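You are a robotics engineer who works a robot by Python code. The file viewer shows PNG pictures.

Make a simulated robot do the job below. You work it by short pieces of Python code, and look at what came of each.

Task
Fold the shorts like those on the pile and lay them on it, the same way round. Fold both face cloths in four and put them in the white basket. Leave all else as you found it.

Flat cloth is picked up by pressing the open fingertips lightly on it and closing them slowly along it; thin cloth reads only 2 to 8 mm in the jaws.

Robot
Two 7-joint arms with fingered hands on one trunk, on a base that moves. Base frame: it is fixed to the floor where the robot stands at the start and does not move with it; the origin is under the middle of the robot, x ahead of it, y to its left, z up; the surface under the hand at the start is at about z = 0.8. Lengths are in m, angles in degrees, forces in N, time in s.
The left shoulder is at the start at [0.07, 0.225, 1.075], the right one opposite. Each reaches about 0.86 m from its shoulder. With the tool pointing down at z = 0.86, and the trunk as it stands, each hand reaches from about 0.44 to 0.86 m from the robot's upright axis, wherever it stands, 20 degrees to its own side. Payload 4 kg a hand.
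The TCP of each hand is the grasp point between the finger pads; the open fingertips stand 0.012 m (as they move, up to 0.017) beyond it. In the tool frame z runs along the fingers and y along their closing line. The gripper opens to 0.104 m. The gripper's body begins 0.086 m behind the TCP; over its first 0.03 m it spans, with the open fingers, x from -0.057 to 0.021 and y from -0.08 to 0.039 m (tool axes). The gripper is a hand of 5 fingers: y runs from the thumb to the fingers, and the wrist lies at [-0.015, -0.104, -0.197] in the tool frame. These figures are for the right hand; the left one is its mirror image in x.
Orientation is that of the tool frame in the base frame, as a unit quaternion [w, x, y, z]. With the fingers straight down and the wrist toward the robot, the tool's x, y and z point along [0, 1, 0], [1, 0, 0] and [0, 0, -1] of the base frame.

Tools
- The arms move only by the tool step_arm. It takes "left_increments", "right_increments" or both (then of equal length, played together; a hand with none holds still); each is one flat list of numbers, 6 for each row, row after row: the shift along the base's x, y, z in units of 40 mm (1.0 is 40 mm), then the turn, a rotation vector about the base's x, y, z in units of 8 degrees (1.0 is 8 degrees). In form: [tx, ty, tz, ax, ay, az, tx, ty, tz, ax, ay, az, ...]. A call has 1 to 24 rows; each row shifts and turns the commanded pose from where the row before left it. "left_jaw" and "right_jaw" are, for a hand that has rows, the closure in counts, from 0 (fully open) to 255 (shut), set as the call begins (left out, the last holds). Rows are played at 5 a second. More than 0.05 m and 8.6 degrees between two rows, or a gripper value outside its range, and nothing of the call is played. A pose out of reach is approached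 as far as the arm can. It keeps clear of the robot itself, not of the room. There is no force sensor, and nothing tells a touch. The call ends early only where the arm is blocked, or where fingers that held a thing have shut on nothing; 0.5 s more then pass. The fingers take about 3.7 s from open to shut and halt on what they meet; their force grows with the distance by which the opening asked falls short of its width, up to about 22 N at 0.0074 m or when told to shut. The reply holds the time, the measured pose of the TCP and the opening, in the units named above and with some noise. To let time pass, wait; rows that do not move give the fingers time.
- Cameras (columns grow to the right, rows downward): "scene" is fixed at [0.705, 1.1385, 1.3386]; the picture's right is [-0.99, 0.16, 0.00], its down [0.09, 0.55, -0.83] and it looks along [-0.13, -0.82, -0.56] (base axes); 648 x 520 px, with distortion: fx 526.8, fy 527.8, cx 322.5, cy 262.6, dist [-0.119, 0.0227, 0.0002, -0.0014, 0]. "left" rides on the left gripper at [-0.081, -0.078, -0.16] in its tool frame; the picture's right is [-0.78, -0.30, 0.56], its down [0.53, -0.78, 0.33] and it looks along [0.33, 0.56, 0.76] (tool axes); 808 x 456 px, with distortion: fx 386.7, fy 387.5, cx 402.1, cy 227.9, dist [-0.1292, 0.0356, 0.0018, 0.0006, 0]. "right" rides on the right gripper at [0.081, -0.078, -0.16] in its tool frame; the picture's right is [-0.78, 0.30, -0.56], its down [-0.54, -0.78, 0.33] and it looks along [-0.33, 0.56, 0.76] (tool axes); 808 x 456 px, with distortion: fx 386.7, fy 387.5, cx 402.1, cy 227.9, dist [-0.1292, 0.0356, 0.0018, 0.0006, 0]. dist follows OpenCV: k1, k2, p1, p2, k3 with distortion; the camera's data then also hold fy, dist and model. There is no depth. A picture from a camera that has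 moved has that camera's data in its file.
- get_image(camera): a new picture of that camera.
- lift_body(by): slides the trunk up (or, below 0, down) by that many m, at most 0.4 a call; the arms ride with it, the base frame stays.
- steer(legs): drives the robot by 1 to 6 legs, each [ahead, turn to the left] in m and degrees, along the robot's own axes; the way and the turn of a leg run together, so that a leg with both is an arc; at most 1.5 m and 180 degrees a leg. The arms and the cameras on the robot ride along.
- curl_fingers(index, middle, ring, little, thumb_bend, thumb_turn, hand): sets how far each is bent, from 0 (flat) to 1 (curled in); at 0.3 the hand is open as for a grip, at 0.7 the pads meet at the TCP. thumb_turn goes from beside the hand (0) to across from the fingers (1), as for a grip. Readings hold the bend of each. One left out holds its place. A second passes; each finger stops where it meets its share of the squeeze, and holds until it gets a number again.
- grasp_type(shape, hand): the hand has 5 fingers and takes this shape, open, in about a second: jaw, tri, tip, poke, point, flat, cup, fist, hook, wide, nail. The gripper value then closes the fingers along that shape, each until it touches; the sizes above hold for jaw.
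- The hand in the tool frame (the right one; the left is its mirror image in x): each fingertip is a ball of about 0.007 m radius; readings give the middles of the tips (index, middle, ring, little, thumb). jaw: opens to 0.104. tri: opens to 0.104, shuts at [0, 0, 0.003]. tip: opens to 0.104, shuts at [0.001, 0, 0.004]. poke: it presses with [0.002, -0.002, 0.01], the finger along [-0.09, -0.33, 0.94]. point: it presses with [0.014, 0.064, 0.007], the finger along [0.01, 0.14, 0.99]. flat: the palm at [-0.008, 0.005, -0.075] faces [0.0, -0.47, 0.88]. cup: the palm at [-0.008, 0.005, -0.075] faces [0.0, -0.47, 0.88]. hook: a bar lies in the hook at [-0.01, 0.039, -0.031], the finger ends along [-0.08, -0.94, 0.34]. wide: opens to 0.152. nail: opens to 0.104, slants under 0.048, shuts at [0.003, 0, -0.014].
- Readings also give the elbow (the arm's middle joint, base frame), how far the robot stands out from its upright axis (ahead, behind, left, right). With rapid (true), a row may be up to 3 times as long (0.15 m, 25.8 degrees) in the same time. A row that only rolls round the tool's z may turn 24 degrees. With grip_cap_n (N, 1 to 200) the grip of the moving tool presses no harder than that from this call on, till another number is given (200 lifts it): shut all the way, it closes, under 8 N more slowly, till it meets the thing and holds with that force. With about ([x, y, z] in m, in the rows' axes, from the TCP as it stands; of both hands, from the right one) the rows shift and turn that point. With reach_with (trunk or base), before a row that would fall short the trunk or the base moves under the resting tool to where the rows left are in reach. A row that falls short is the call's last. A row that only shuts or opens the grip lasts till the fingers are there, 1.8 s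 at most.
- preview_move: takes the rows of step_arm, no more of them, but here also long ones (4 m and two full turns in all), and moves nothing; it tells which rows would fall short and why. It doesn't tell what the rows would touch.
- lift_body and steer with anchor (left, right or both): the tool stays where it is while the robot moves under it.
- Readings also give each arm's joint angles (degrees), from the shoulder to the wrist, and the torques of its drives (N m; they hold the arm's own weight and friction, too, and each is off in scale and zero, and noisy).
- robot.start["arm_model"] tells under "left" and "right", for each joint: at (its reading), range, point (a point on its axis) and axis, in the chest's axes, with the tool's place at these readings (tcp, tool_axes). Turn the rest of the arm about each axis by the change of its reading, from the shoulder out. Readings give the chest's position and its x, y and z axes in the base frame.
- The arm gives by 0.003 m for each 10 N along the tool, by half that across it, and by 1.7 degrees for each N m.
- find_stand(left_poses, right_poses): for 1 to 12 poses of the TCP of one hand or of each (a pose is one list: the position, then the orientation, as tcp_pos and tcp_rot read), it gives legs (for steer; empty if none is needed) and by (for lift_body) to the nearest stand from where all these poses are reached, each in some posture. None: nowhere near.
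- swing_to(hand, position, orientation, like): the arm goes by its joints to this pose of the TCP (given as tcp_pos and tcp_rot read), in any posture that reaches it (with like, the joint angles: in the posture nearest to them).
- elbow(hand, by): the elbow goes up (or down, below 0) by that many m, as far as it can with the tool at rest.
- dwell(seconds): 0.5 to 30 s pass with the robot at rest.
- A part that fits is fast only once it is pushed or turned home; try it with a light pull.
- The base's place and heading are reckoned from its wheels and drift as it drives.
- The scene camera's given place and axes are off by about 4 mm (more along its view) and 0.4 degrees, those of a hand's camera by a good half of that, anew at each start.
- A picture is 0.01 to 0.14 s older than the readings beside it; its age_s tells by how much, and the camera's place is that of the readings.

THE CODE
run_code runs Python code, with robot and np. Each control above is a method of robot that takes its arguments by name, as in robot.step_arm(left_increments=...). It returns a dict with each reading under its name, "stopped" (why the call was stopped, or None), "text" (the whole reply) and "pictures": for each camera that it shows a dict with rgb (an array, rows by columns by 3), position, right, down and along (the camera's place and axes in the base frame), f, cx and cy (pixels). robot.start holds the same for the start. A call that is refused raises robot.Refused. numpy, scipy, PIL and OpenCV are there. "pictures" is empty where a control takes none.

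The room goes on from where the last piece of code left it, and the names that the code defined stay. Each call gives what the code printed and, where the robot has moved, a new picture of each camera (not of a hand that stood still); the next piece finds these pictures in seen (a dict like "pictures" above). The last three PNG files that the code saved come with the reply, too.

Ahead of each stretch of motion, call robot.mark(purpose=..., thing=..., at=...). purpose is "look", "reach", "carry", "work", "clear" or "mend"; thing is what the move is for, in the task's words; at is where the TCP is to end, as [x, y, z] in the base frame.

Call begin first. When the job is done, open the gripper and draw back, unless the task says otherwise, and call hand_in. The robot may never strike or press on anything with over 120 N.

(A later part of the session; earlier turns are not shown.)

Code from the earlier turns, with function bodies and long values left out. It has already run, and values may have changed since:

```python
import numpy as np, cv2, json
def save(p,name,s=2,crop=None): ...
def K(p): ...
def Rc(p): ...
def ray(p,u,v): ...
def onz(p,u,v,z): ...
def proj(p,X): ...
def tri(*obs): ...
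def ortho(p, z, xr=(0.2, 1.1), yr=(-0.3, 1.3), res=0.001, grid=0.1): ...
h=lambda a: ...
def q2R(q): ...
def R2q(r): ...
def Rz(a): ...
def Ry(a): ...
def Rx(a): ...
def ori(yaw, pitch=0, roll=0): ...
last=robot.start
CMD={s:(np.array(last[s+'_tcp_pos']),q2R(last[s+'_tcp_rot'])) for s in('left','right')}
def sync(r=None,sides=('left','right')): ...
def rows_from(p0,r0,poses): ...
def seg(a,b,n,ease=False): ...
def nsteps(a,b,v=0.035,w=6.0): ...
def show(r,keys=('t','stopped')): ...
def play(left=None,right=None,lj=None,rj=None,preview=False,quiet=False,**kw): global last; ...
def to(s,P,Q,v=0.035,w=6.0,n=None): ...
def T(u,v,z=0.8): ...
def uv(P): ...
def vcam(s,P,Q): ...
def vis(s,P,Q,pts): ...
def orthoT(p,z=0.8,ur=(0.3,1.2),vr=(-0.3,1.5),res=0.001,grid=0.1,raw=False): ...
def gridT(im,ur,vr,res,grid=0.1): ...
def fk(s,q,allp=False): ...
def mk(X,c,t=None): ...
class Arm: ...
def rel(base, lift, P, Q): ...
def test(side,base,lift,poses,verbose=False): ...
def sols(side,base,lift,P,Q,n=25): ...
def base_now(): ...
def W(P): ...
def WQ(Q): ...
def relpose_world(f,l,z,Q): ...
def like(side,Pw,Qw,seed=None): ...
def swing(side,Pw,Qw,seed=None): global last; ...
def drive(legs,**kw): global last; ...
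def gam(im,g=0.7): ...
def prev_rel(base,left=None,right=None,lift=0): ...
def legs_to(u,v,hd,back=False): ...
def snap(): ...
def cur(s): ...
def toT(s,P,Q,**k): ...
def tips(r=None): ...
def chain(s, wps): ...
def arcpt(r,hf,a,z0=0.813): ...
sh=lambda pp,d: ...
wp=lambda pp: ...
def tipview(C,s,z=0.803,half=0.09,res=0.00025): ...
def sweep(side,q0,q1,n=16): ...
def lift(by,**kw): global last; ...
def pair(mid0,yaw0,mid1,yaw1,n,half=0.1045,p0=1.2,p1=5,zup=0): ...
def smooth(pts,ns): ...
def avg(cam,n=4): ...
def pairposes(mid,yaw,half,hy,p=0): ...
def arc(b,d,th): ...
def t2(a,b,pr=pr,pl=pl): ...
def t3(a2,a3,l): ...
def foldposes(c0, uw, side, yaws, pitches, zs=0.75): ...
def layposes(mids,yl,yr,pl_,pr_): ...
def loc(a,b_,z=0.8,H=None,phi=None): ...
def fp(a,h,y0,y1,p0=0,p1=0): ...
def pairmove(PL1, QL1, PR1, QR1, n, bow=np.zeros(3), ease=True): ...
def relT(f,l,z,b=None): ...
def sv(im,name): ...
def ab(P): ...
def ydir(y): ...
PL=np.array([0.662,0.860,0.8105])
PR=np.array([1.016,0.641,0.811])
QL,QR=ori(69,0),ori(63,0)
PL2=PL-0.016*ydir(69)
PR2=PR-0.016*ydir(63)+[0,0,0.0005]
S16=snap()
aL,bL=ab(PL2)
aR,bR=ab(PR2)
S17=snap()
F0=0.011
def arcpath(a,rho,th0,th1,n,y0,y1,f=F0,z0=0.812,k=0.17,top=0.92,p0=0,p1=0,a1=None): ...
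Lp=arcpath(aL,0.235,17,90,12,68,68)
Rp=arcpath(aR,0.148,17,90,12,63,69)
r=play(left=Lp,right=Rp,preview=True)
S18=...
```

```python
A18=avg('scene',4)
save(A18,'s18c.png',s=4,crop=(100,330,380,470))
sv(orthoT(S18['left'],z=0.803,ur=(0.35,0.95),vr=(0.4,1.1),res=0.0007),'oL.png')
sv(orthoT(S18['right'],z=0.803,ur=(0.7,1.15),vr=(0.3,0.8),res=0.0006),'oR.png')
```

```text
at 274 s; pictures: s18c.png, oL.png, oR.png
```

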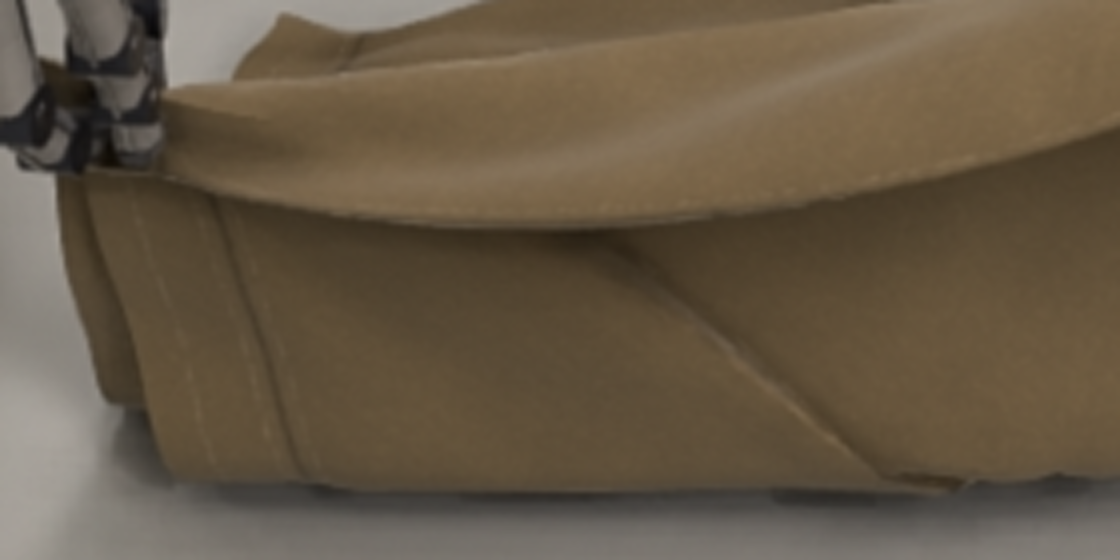

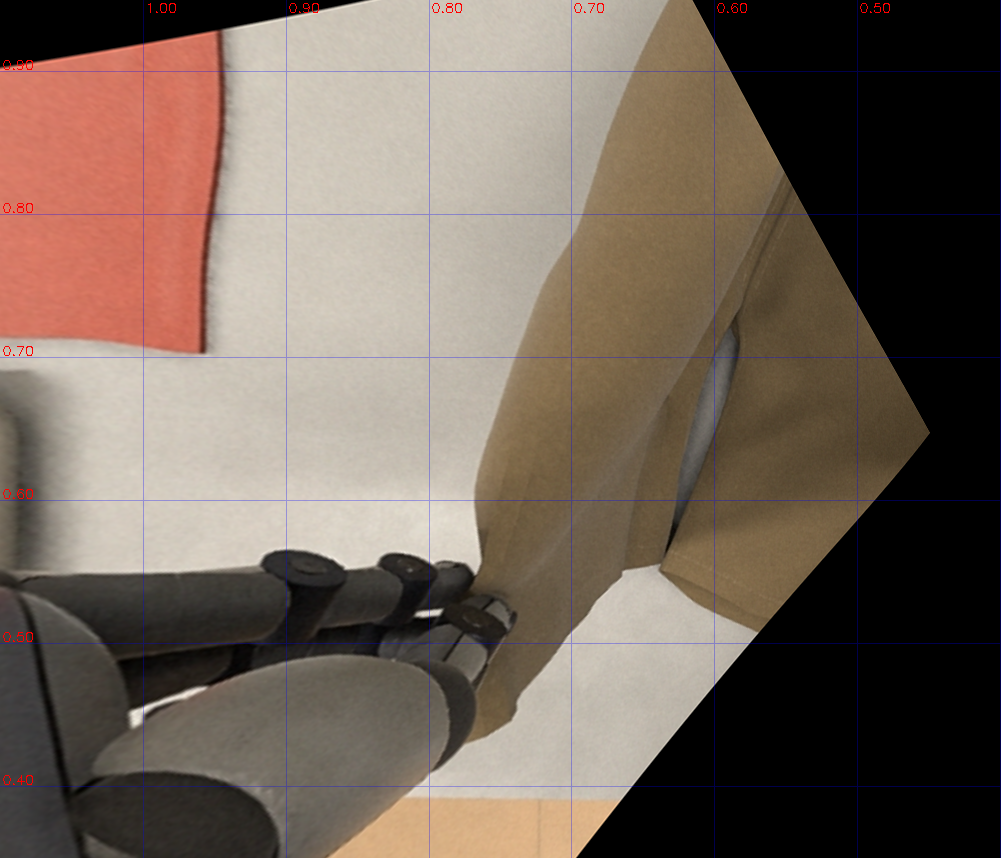

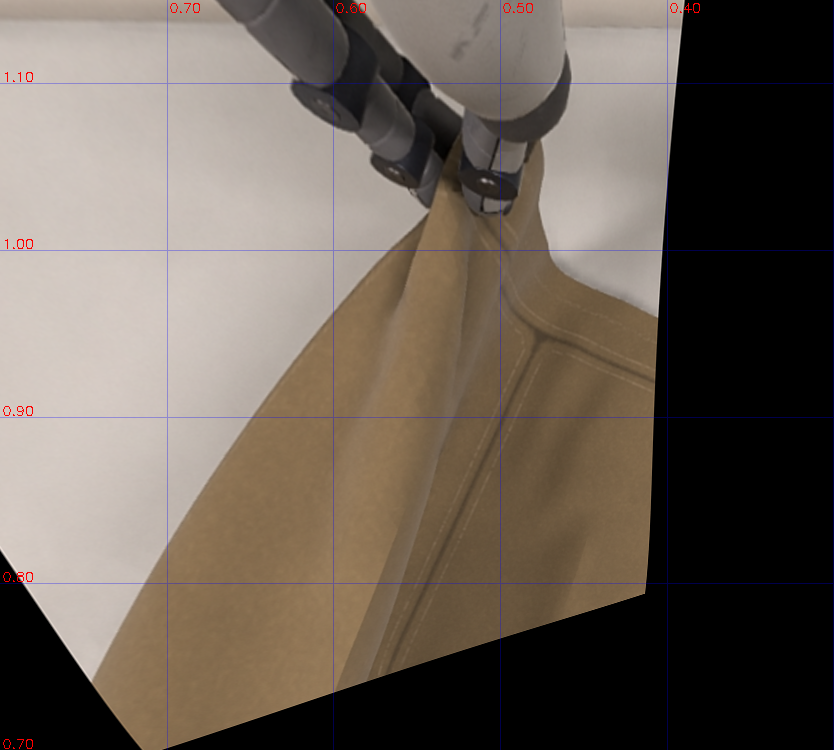

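```python
play(left=chain('left',[(loc(aL,0.005,1.062),ori(68,0),3)]),right=chain('right',[(loc(aR,0.005,0.955),ori(69,0),3)]))
S19=snap()
drive([[-0.20,0]],anchor='both')
print([np.round(ab(uv(CMD[s][0])),3) for s in ('left','right')])
S20=snap()
save(S20['scene'],'s20.png',s=1.5)
sv(orthoT(S20['left'],z=0.803,ur=(0.35,0.95),vr=(0.4,1.1),res=0.0007),'oL.png')
sv(orthoT(S20['right'],z=0.803,ur=(0.7,1.15),vr=(0.3,0.8),res=0.0006),'oR.png')
```

```text
t 274.7 stopped None base [0.2265, 0.3845, 62.0] chest [0.2267, 0.3852, 1.08]
  left [0.4257, 0.7405, 1.0616] err [-0.0006 -0.0011 -0.0004] rot err 0.2 w 0.0 q [128.7, 13.2, -91.2, 112.7, 94.6, -99.3, 114.6] elb [0.131, 0.804, 1.284]
  right [0.8287, 0.6821, 0.9548] err [-0.0003 -0.     -0.0002] rot err 0.5 w 0.0 q [111.1, 76.7, -102.3, 99.6, 93.7, -60.3, 4.3] elb [0.78, 0.272, 1.11]
t 279.8 stopped None base [0.1362, 0.2117, 61.6] chest [0.1351, 0.2137, 1.0803]
  left [0.431, 0.7445, 1.0619] err [0. 0. 0.] rot err 0.0 w 0.0 q [118.6, 7.1, -99.3, 74.6, 82.1, -88.7, 83.8] elb [0.089, 0.649, 1.236]
  right [0.8338, 0.6834, 0.955] err [0. 0. 0.] rot err 0.0 w 0.0 q [98.4, 36.8, -94.4, 34.1, 107.9, -61.6, -24.9] elb [0.656, 0.324, 1.119]
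 base T [ 0.1785  0.1775 49.2   ]
[array([0.035, 0.009]), array([0.442, 0.007])]
at 280 s; pictures: scene, right, left, s20.png, oL.png, oR.png
```

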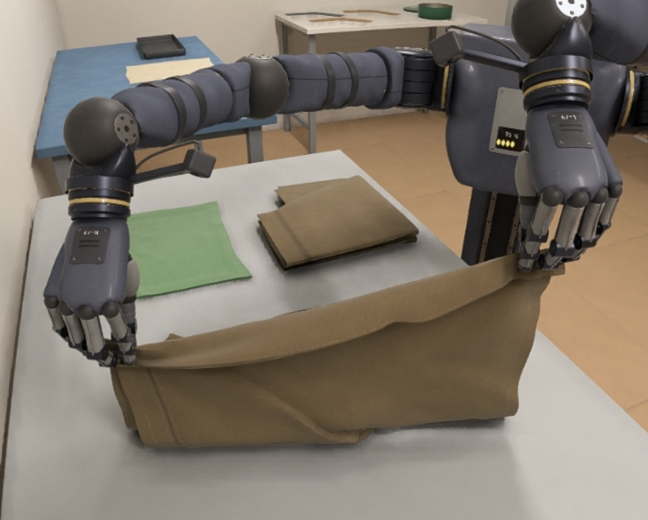

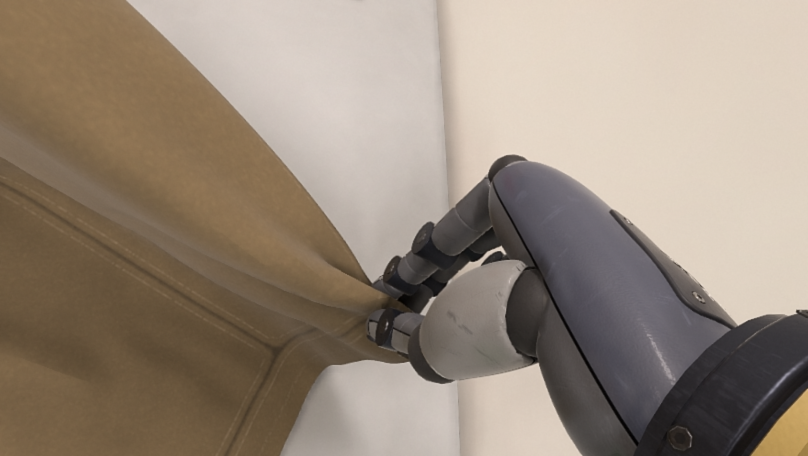

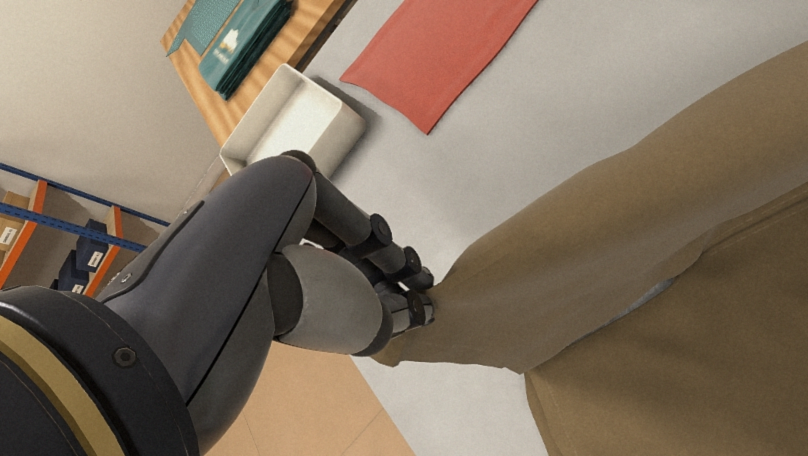

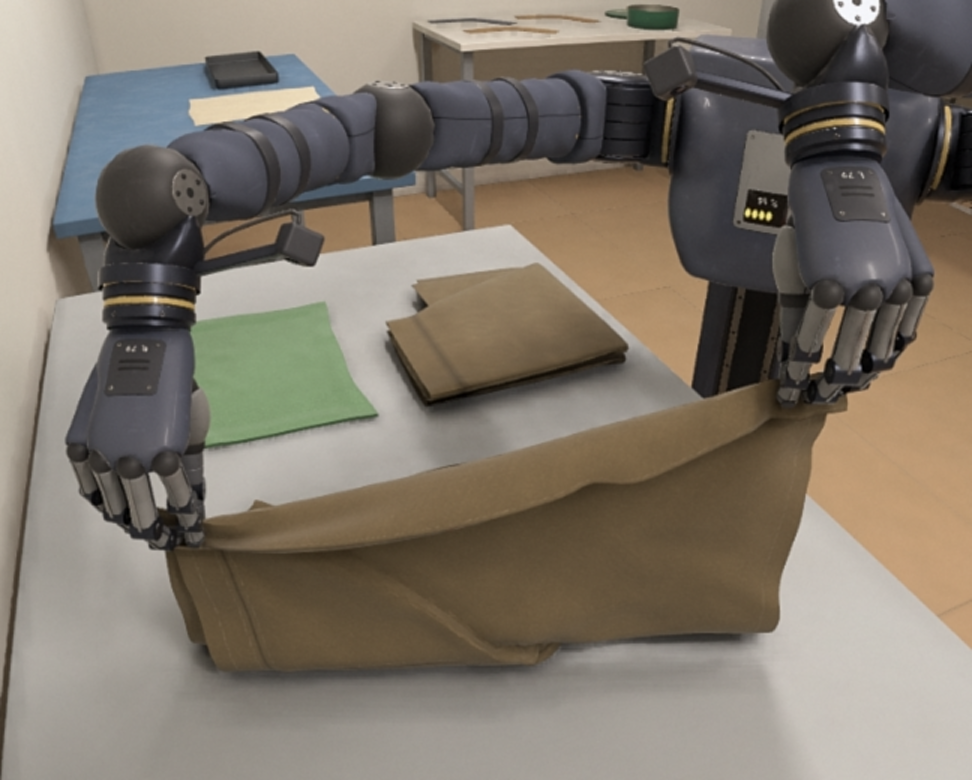

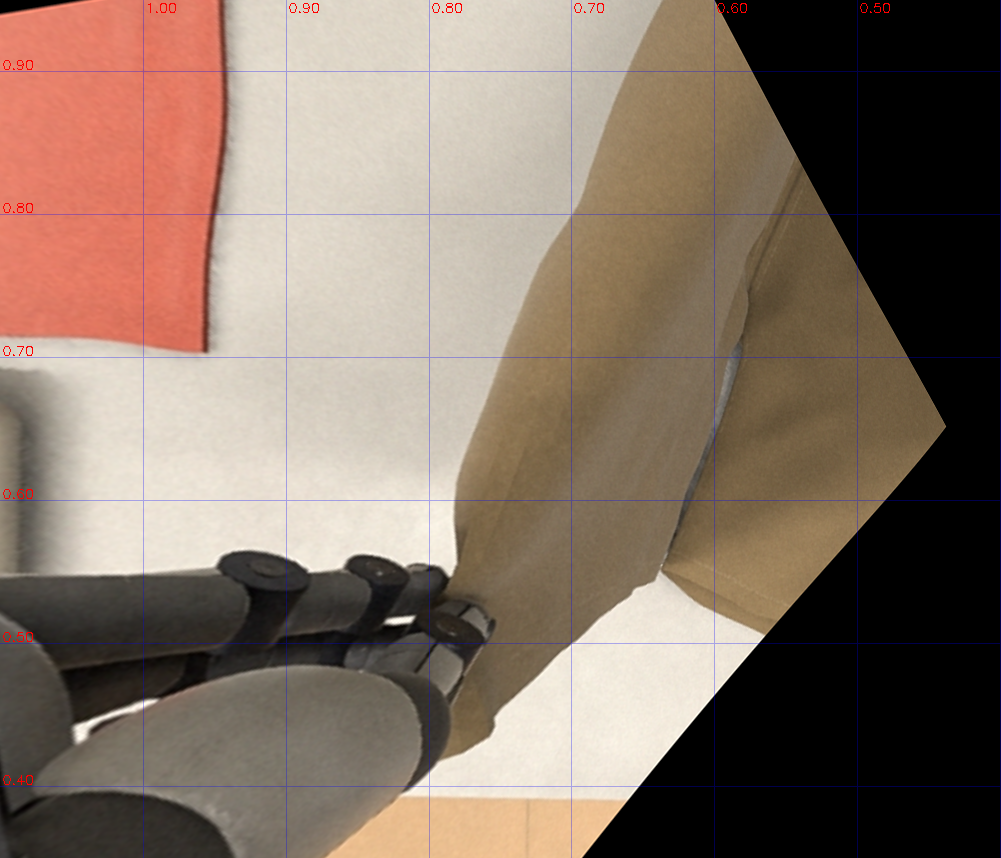

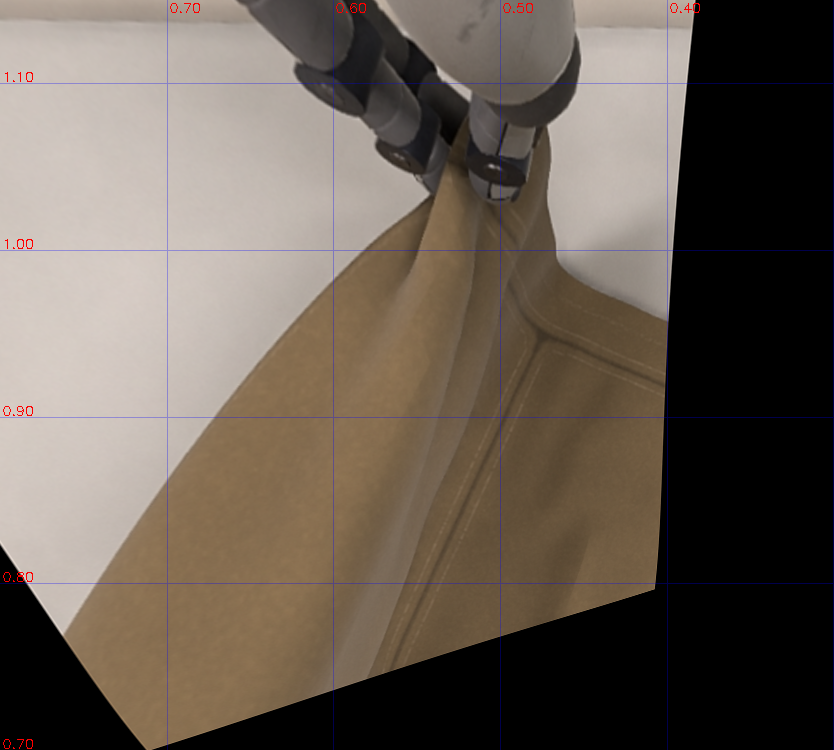

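```python
def lay(a0,a1,b0_,z0,b1,z1,t0,t1,n,y0,y1,bulge,p0=0,p1=0):
    out=[]
    for i in range(1,n+1):
        t=t0+(t1-t0)*i/n;s_=bulge*np.sin(np.pi*t)
        out.append((W(loc(a0+(a1-a0)*t,b0_+(b1-b0_)*t-s_*0.7,z0+(z1-z0)*t+s_*0.7)),WQ(ori(y0+(y1-y0)*t,p0+(p1-p0)*t))))
    return out
LA=(0.035,0.032,0.009,1.062,-0.242,0.824);RA=(0.442,0.438,0.007,0.955,-0.126,0.826)
Lp=lay(*LA,0,1,16,68,70,0.012);Rp=lay(*RA,0,1,16,69,76,0.015)
r=play(left=Lp,right=Rp,preview=True)
if 'every row is in reach' in r['text']:
    play(left=Lp[:13],right=Rp[:13])
    S21=snap()
    save(S21['scene'],'s21.png',s=1.5)
    sv(orthoT(S21['scene'],z=0.806,ur=(0.35,1.15),vr=(0.15,0.85),res=0.0008),'o21.png')
```

```text
every row is in reach
left fingertips at the last pose, as now bent (base frame): [[0.399, 0.501, 0.819], [0.382, 0.5, 0.82], [0.365, 0.5, 0.824], [0.349, 0.505, 0.836], [0.391, 0.489, 0.82]]
right fingertips at the last pose, as now bent (base frame): [[0.806, 0.559, 0.821], [0.821, 0.559, 0.821], [0.838, 0.552, 0.826], [0.853, 0.554, 0.839], [0.809, 0.541, 0.822]]
t 284.9 stopped None base [0.1362, 0.2117, 61.6] chest [0.1351, 0.214, 1.0812]
  left [0.398, 0.5401, 0.8731] err [-0.0001  0.0012 -0.0002] rot err 0.5 w 0.0 q [104.6, -3.0, -102.7, 109.5, 72.0, -97.1, 132.0] elb [0.153, 0.646, 1.16]
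  right [0.8129, 0.5722, 0.8561] err [-0.0006  0.0009  0.0001] rot err 0.3 w 0.0 q [91.2, 62.6, -97.1, 70.8, 105.9, -49.5, -22.9] elb [0.696, 0.184, 1.082]
at 285 s; pictures: scene, right, left, s21.png, o21.png
```

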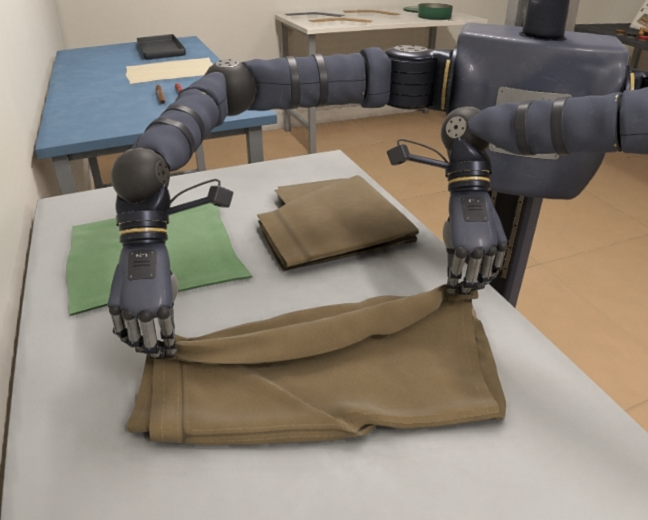

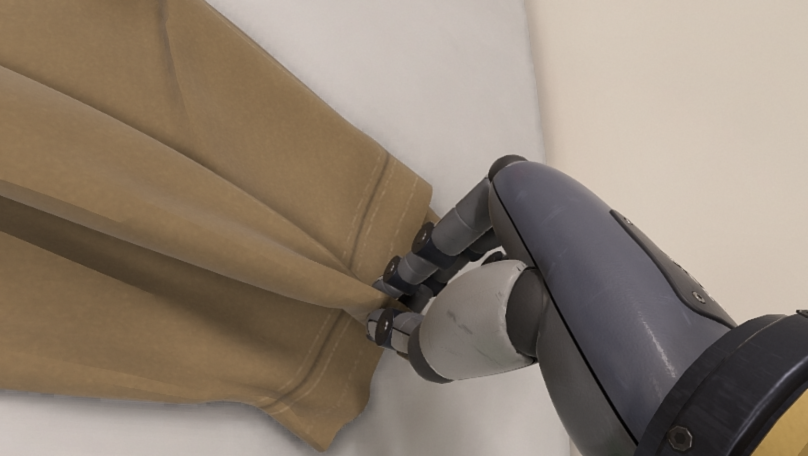

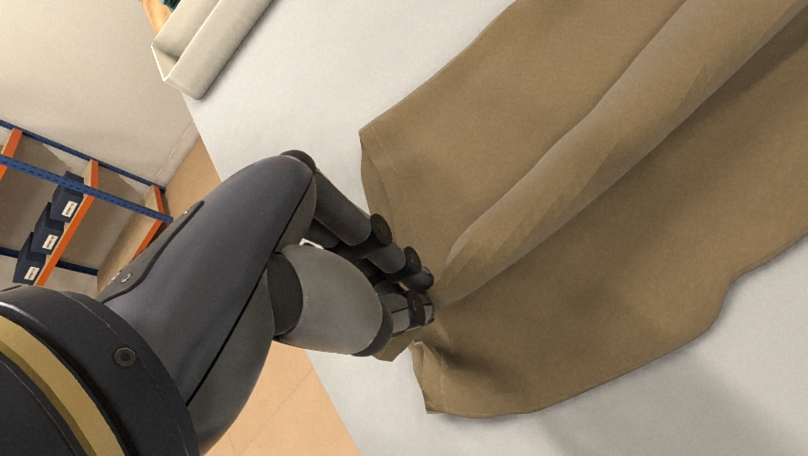

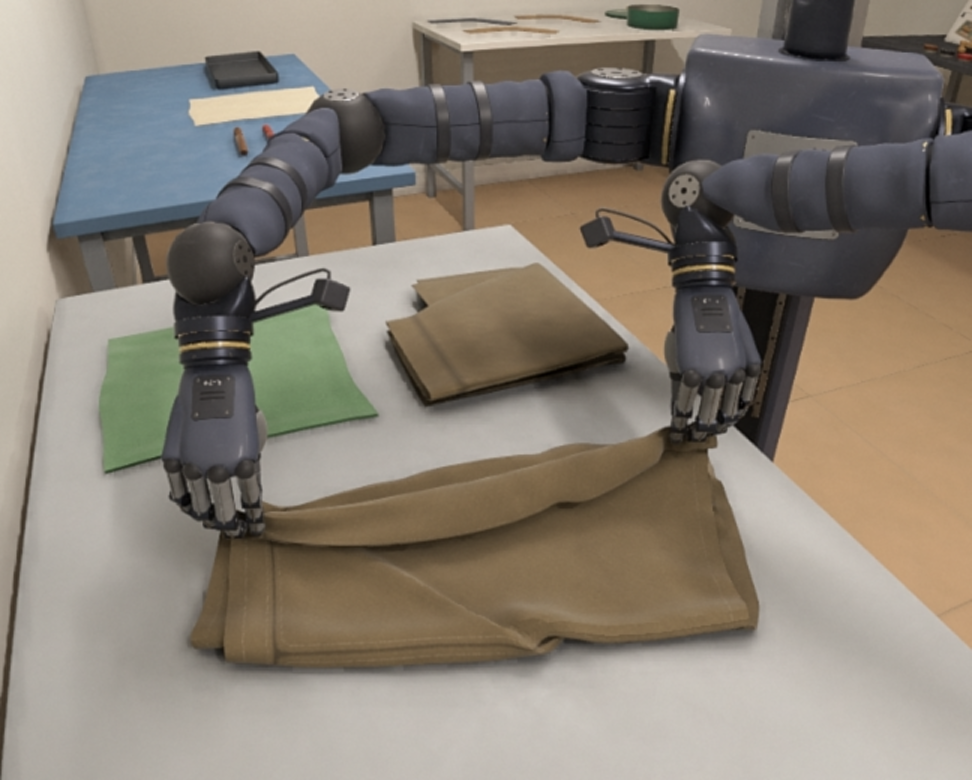

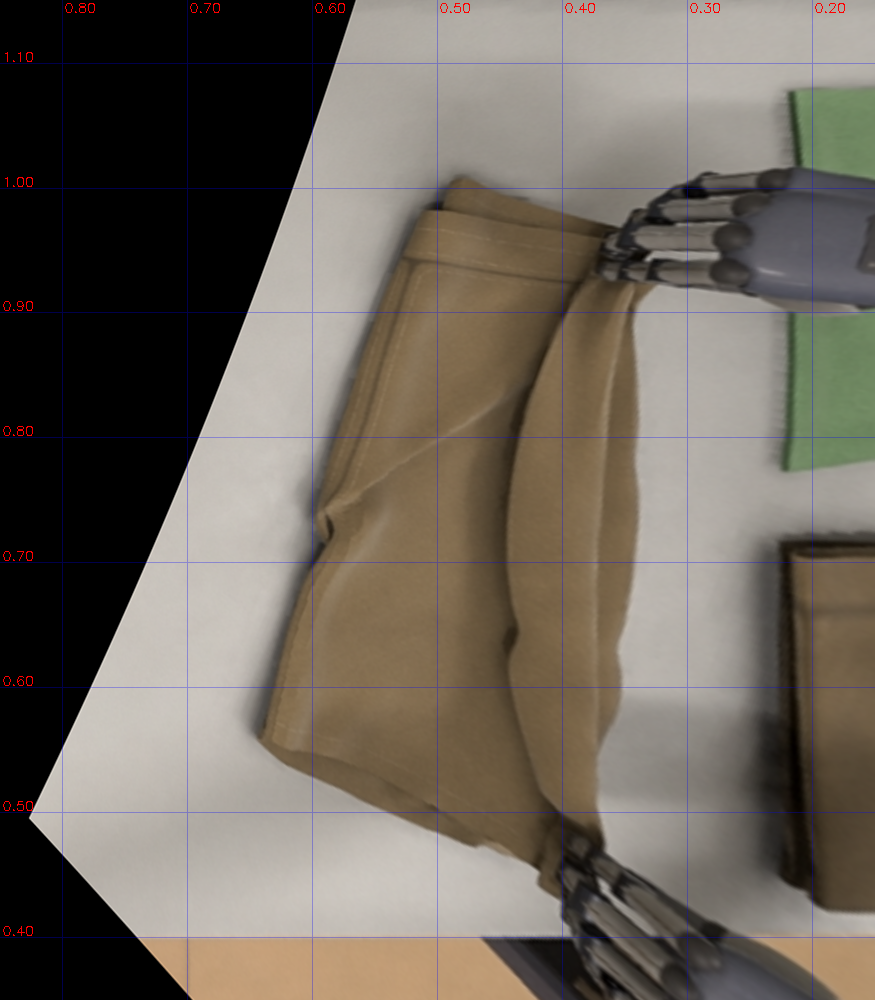

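```python
play(left=Lp[13:],right=Rp[13:])
S22=snap()
sv(orthoT(S22['scene'],z=0.808,ur=(0.35,1.15),vr=(0.15,0.85),res=0.0008),'o22.png')
sv(orthoT(S22['left'],z=0.808,ur=(0.38,0.85),vr=(0.25,0.7),res=0.0005,grid=0.05),'oL.png')
sv(orthoT(S22['right'],z=0.808,ur=(0.65,1.05),vr=(0.25,0.65),res=0.0005,grid=0.05),'oR.png')
```

```text
t 286.1 stopped None base [0.1363, 0.2117, 61.6] chest [0.135, 0.2138, 1.0807]
  left [0.3921, 0.4983, 0.8248] err [0.0007 0.0013 0.0008] rot err 0.4 w 0.0 q [90.2, -7.3, -100.9, 110.6, 61.5, -107.8, 137.3] elb [0.178, 0.639, 1.078]
  right [0.8093, 0.5539, 0.827] err [-0.0007  0.0014  0.001 ] rot err 0.3 w 0.0 q [88.0, 65.4, -97.4, 73.6, 107.0, -46.1, -25.7] elb [0.697, 0.168, 1.073]
at 286 s; pictures: scene, right, left, o22.png, oL.png, oR.png
```

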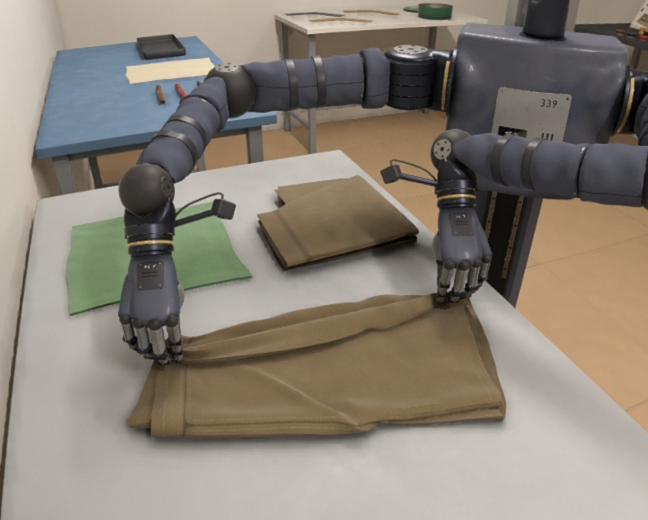

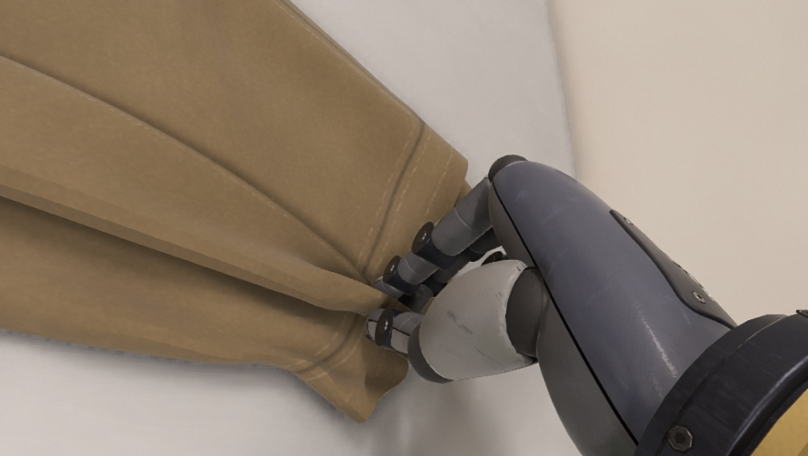

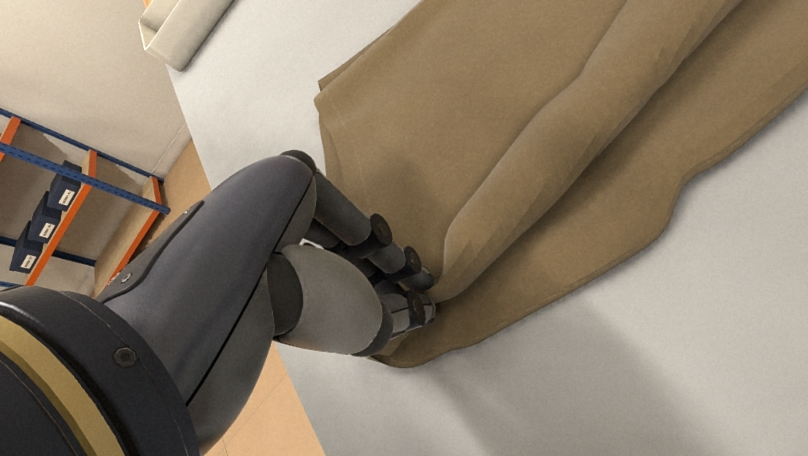

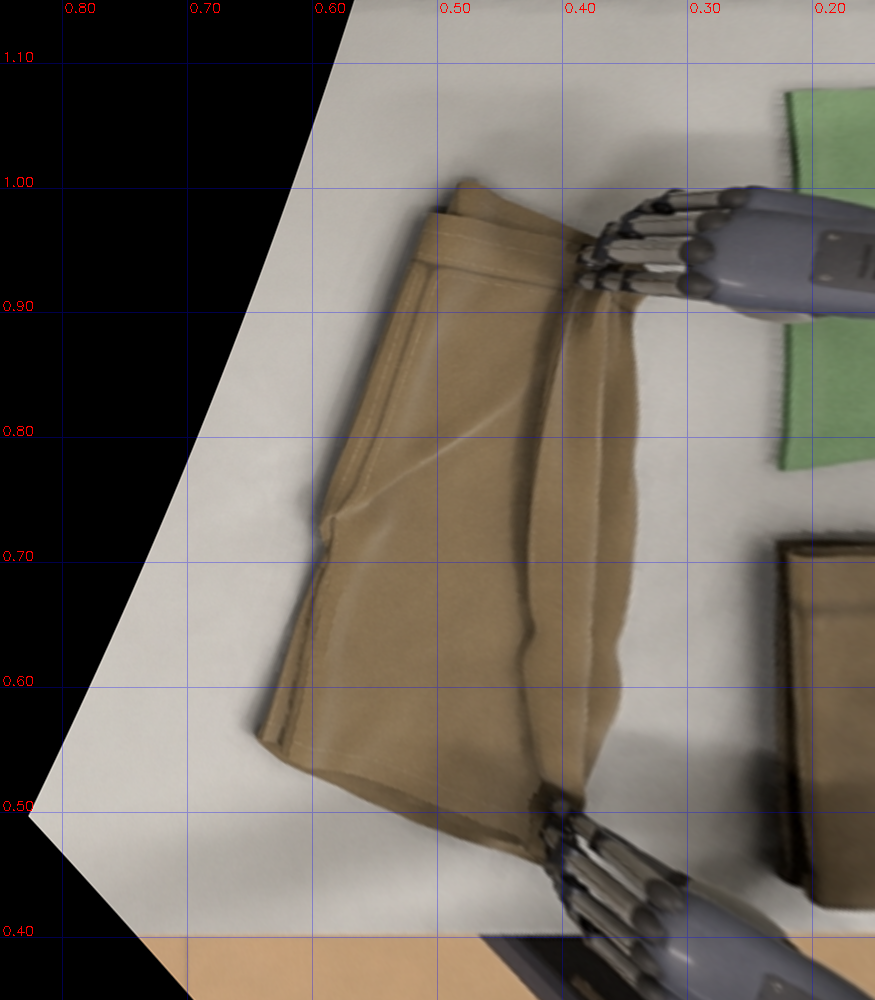

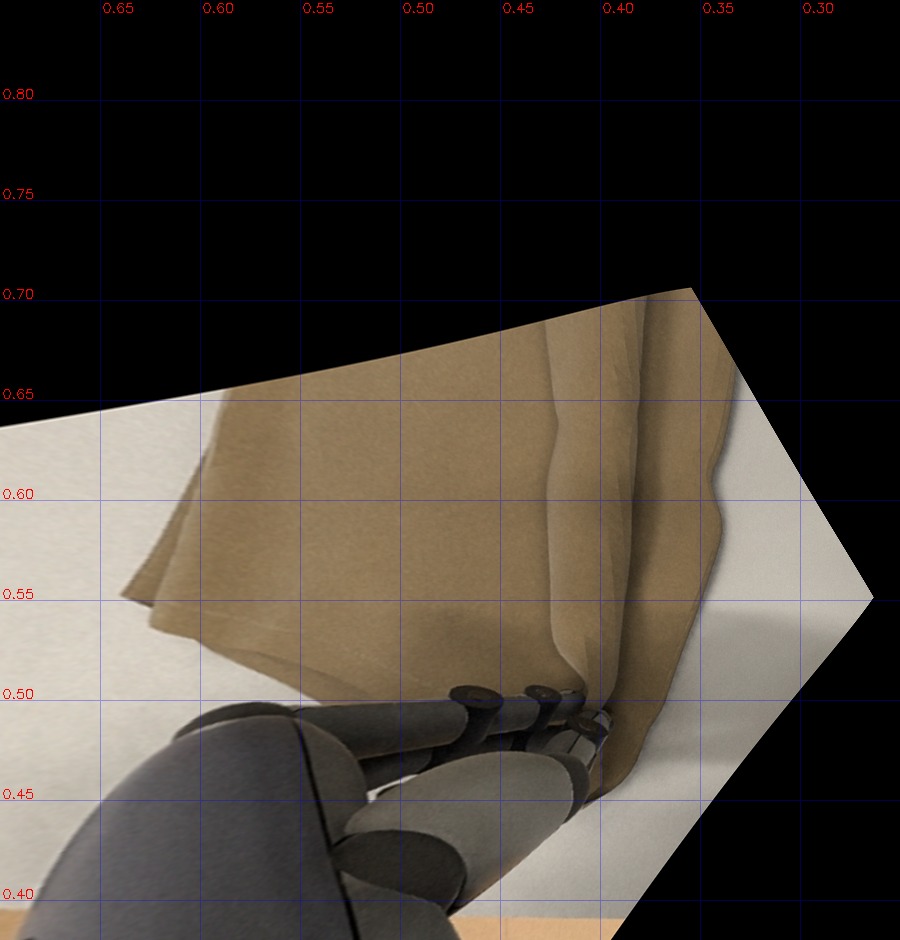

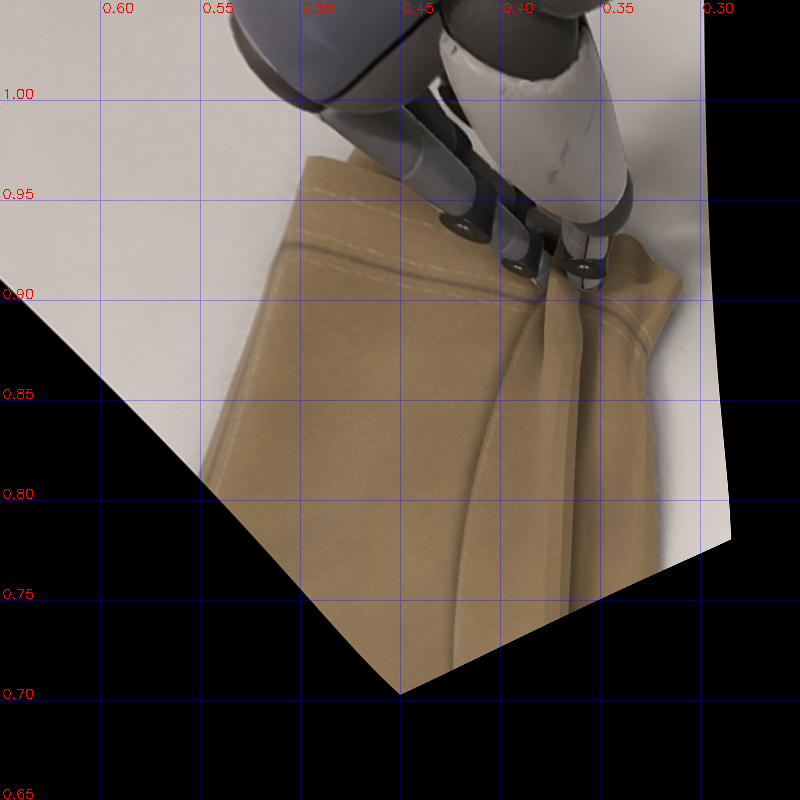

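```python
robot.mark(purpose='clear',thing='shorts',at=[float(x) for x in T(*loc(0.438,-0.126,0.91))])
play(left=[CMD['left']]*7,right=[CMD['right']]*7,lj=140,rj=150)
play(left=chain('left',[(loc(0.032,-0.242,0.86),ori(70,0),2),(loc(0.032,-0.23,0.92),ori(66,0),3)]),right=chain('right',[(loc(0.438,-0.126,0.86),ori(76,0),2),(loc(0.43,-0.12,0.91),ori(76,0),3)]))
S23=snap()
sv(orthoT(S23['scene'],z=0.808,ur=(0.35,1.15),vr=(0.15,0.85),res=0.0008),'o22.png')
sv(orthoT(S23['left'],z=0.808,ur=(0.38,0.85),vr=(0.25,0.7),res=0.0005,grid=0.05),'oL.png')
sv(orthoT(S23['right'],z=0.808,ur=(0.6,1.05),vr=(0.25,0.65),res=0.0005,grid=0.05),'oR.png')
```

```text
t 288.6 stopped None base [0.1363, 0.2117, 61.6] chest [0.1352, 0.2138, 1.0806]
  left [0.3917, 0.4981, 0.8241] err [0.0003 0.0011 0.0001] rot err 0.3 w 0.0462 q [90.2, -7.3, -100.9, 110.7, 61.5, -107.7, 137.2] elb [0.178, 0.639, 1.078]
  right [0.8098, 0.5536, 0.8261] err [-0.0002  0.0011  0.0001] rot err 0.3 w 0.0439 q [87.9, 65.3, -97.5, 73.5, 107.0, -46.1, -25.7] elb [0.697, 0.168, 1.072]
t 290.1 stopped None base [0.1362, 0.2117, 61.6] chest [0.1351, 0.2138, 1.0799]
  left [0.3931, 0.51, 0.9202] err [-0.      0.0011  0.0002] rot err 0.3 w 0.0462 q [103.9, -3.5, -92.5, 112.4, 73.4, -106.2, 129.3] elb [0.156, 0.644, 1.1579]
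  right [0.8028, 0.5607, 0.9104] err [-0.0001  0.0011  0.0004] rot err 0.3 w 0.0439 q [96.6, 65.2, -94.8, 75.0, 104.2, -56.6, -20.3] elb [0.696, 0.168, 1.096]
at 290 s; pictures: scene, right, left, o22.png, oL.png, oR.png
```

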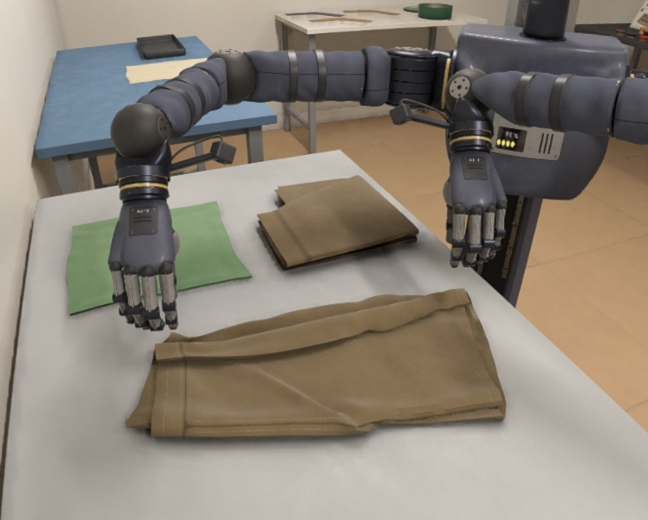

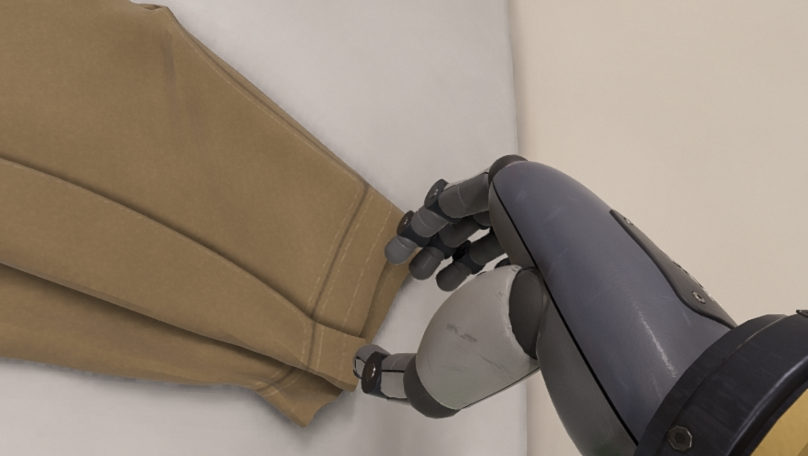

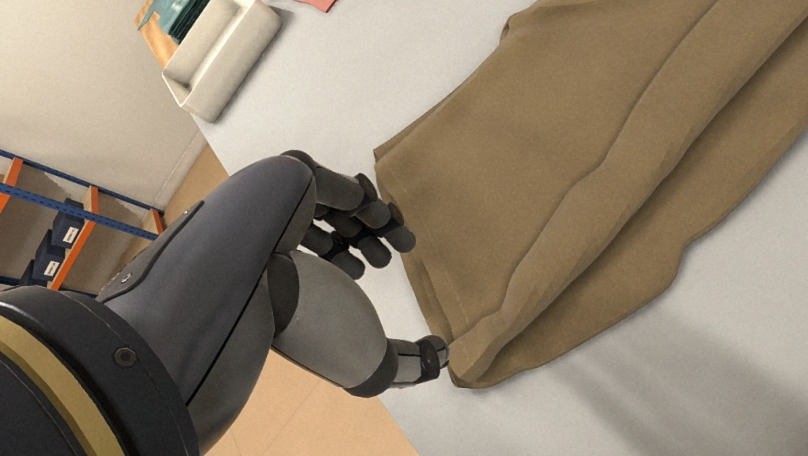

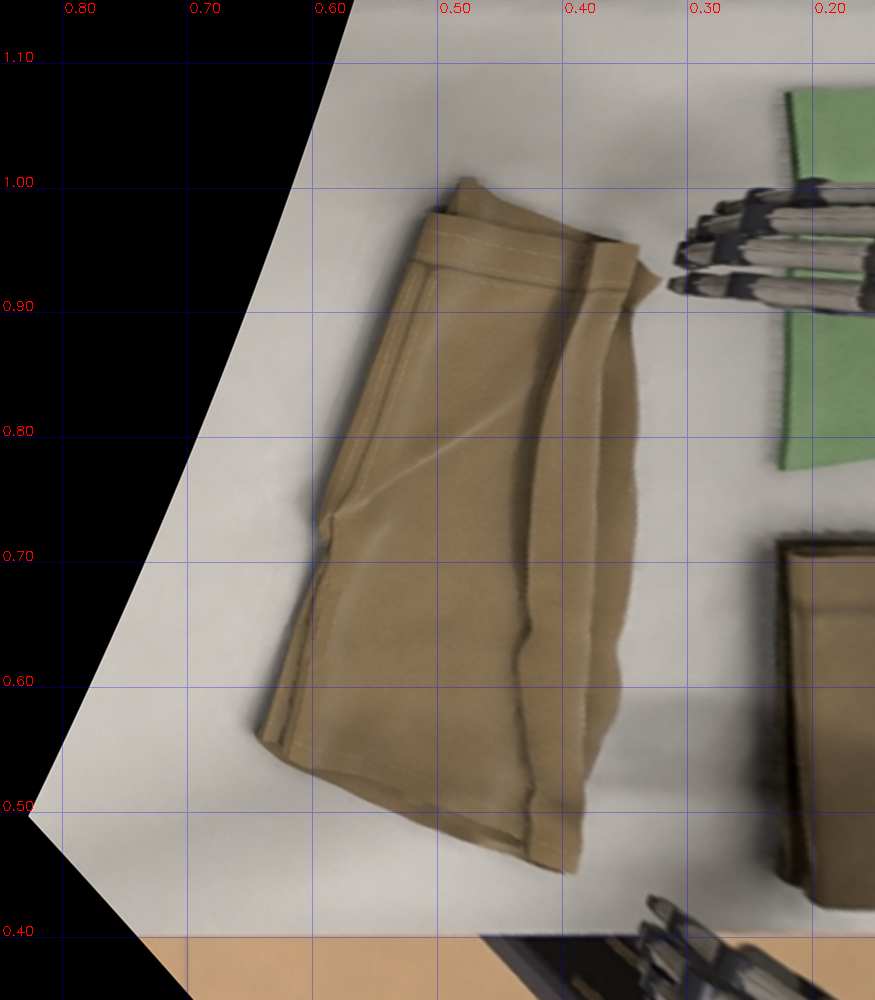

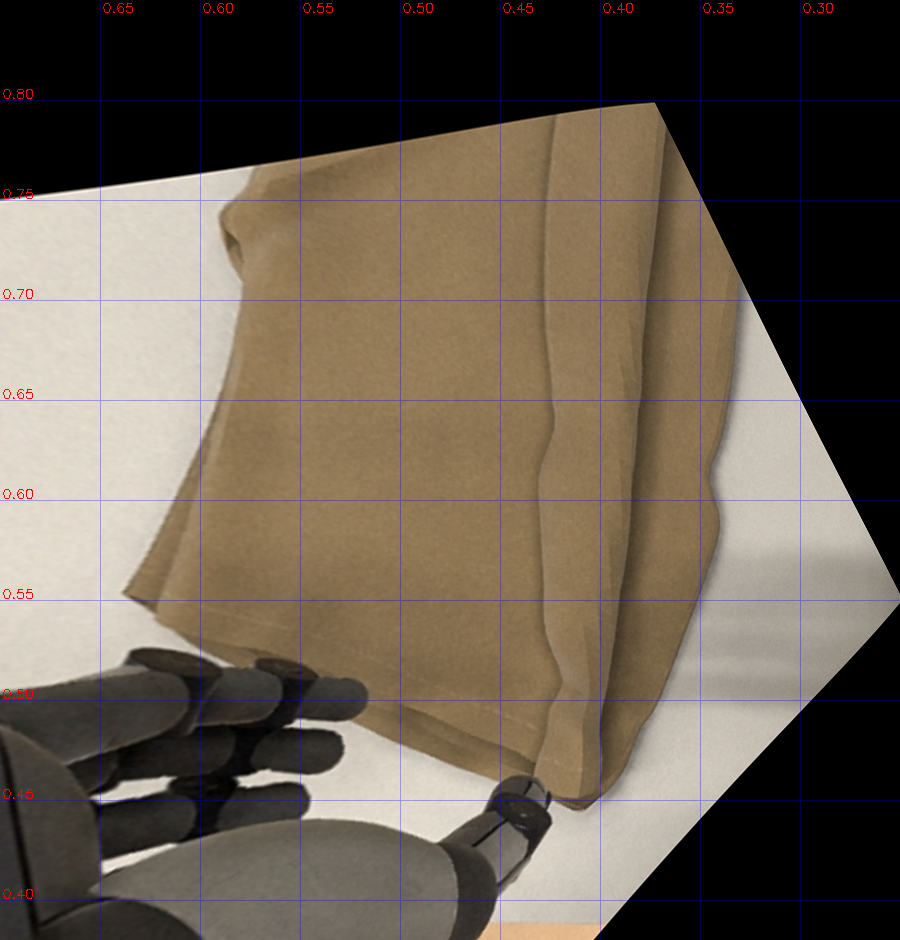

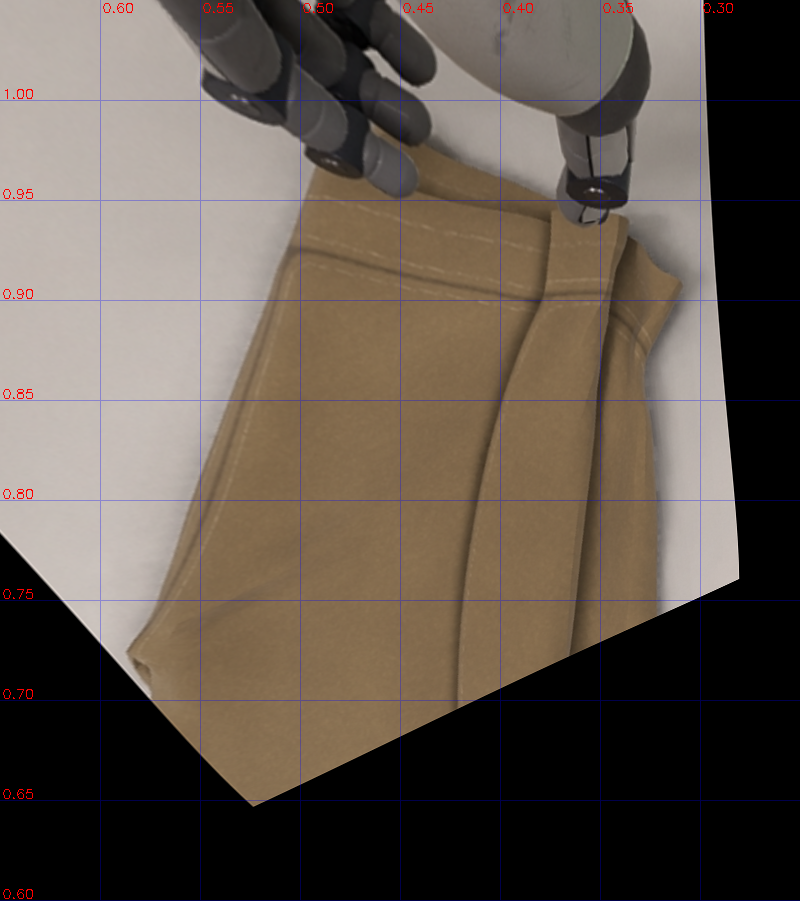

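```python
robot.mark(purpose='work',thing='shorts (smooth the folded-back side edge outward)',at=[float(x) for x in T(0.705,0.275,0.83)])
Qs=ori(83,-10)
Rp=chain('right',[((0.80,0.42,0.885),ori(80,-5),3),((0.728,0.44,0.845),Qs,3),((0.726,0.428,0.8237),Qs,2),((0.710,0.295,0.8237),Qs,11),((0.707,0.275,0.835),Qs,2),((0.71,0.285,0.89),Qs,3)])
Lp=chain('left',[((0.49,0.62,0.98),ori(50,0),7)])
r=play(left=Lp,right=Rp,preview=True)
if 'every row is in reach' in r['text']:
    play(left=Lp,right=Rp)
    S24=snap()
    save(S24['scene'],'s24.png',s=2.5,crop=(100,200,540,460))
```

```text
every row is in reach
left fingertips at the last pose, as now bent (base frame): [[0.365, 0.735, 0.976], [0.35, 0.743, 0.976], [0.335, 0.752, 0.98], [0.323, 0.76, 0.992], [0.331, 0.683, 0.977]]
right fingertips at the last pose, as now bent (base frame): [[0.624, 0.458, 0.881], [0.641, 0.46, 0.881], [0.656, 0.463, 0.885], [0.671, 0.469, 0.896], [0.635, 0.402, 0.892]]
t 295.3 stopped None base [0.1362, 0.2117, 61.6] chest [0.135, 0.214, 1.0834]
  left [0.3457, 0.7117, 0.9797] err [ 0.0003  0.0009 -0.0003] rot err 0.3 w 0.0462 q [107.5, 28.5, -93.6, 108.1, 69.6, -83.6, 82.1] elb [-0.018, 0.7, 1.172]
  right [0.6323, 0.432, 0.8901] err [0.0001 0.0012 0.0001] rot err 0.3 w 0.0439 q [98.6, 85.2, -95.3, 121.4, 91.1, -65.5, 3.0] elb [0.677, 0.056, 1.089]
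at 295 s; pictures: scene, right, left, s24.png
```

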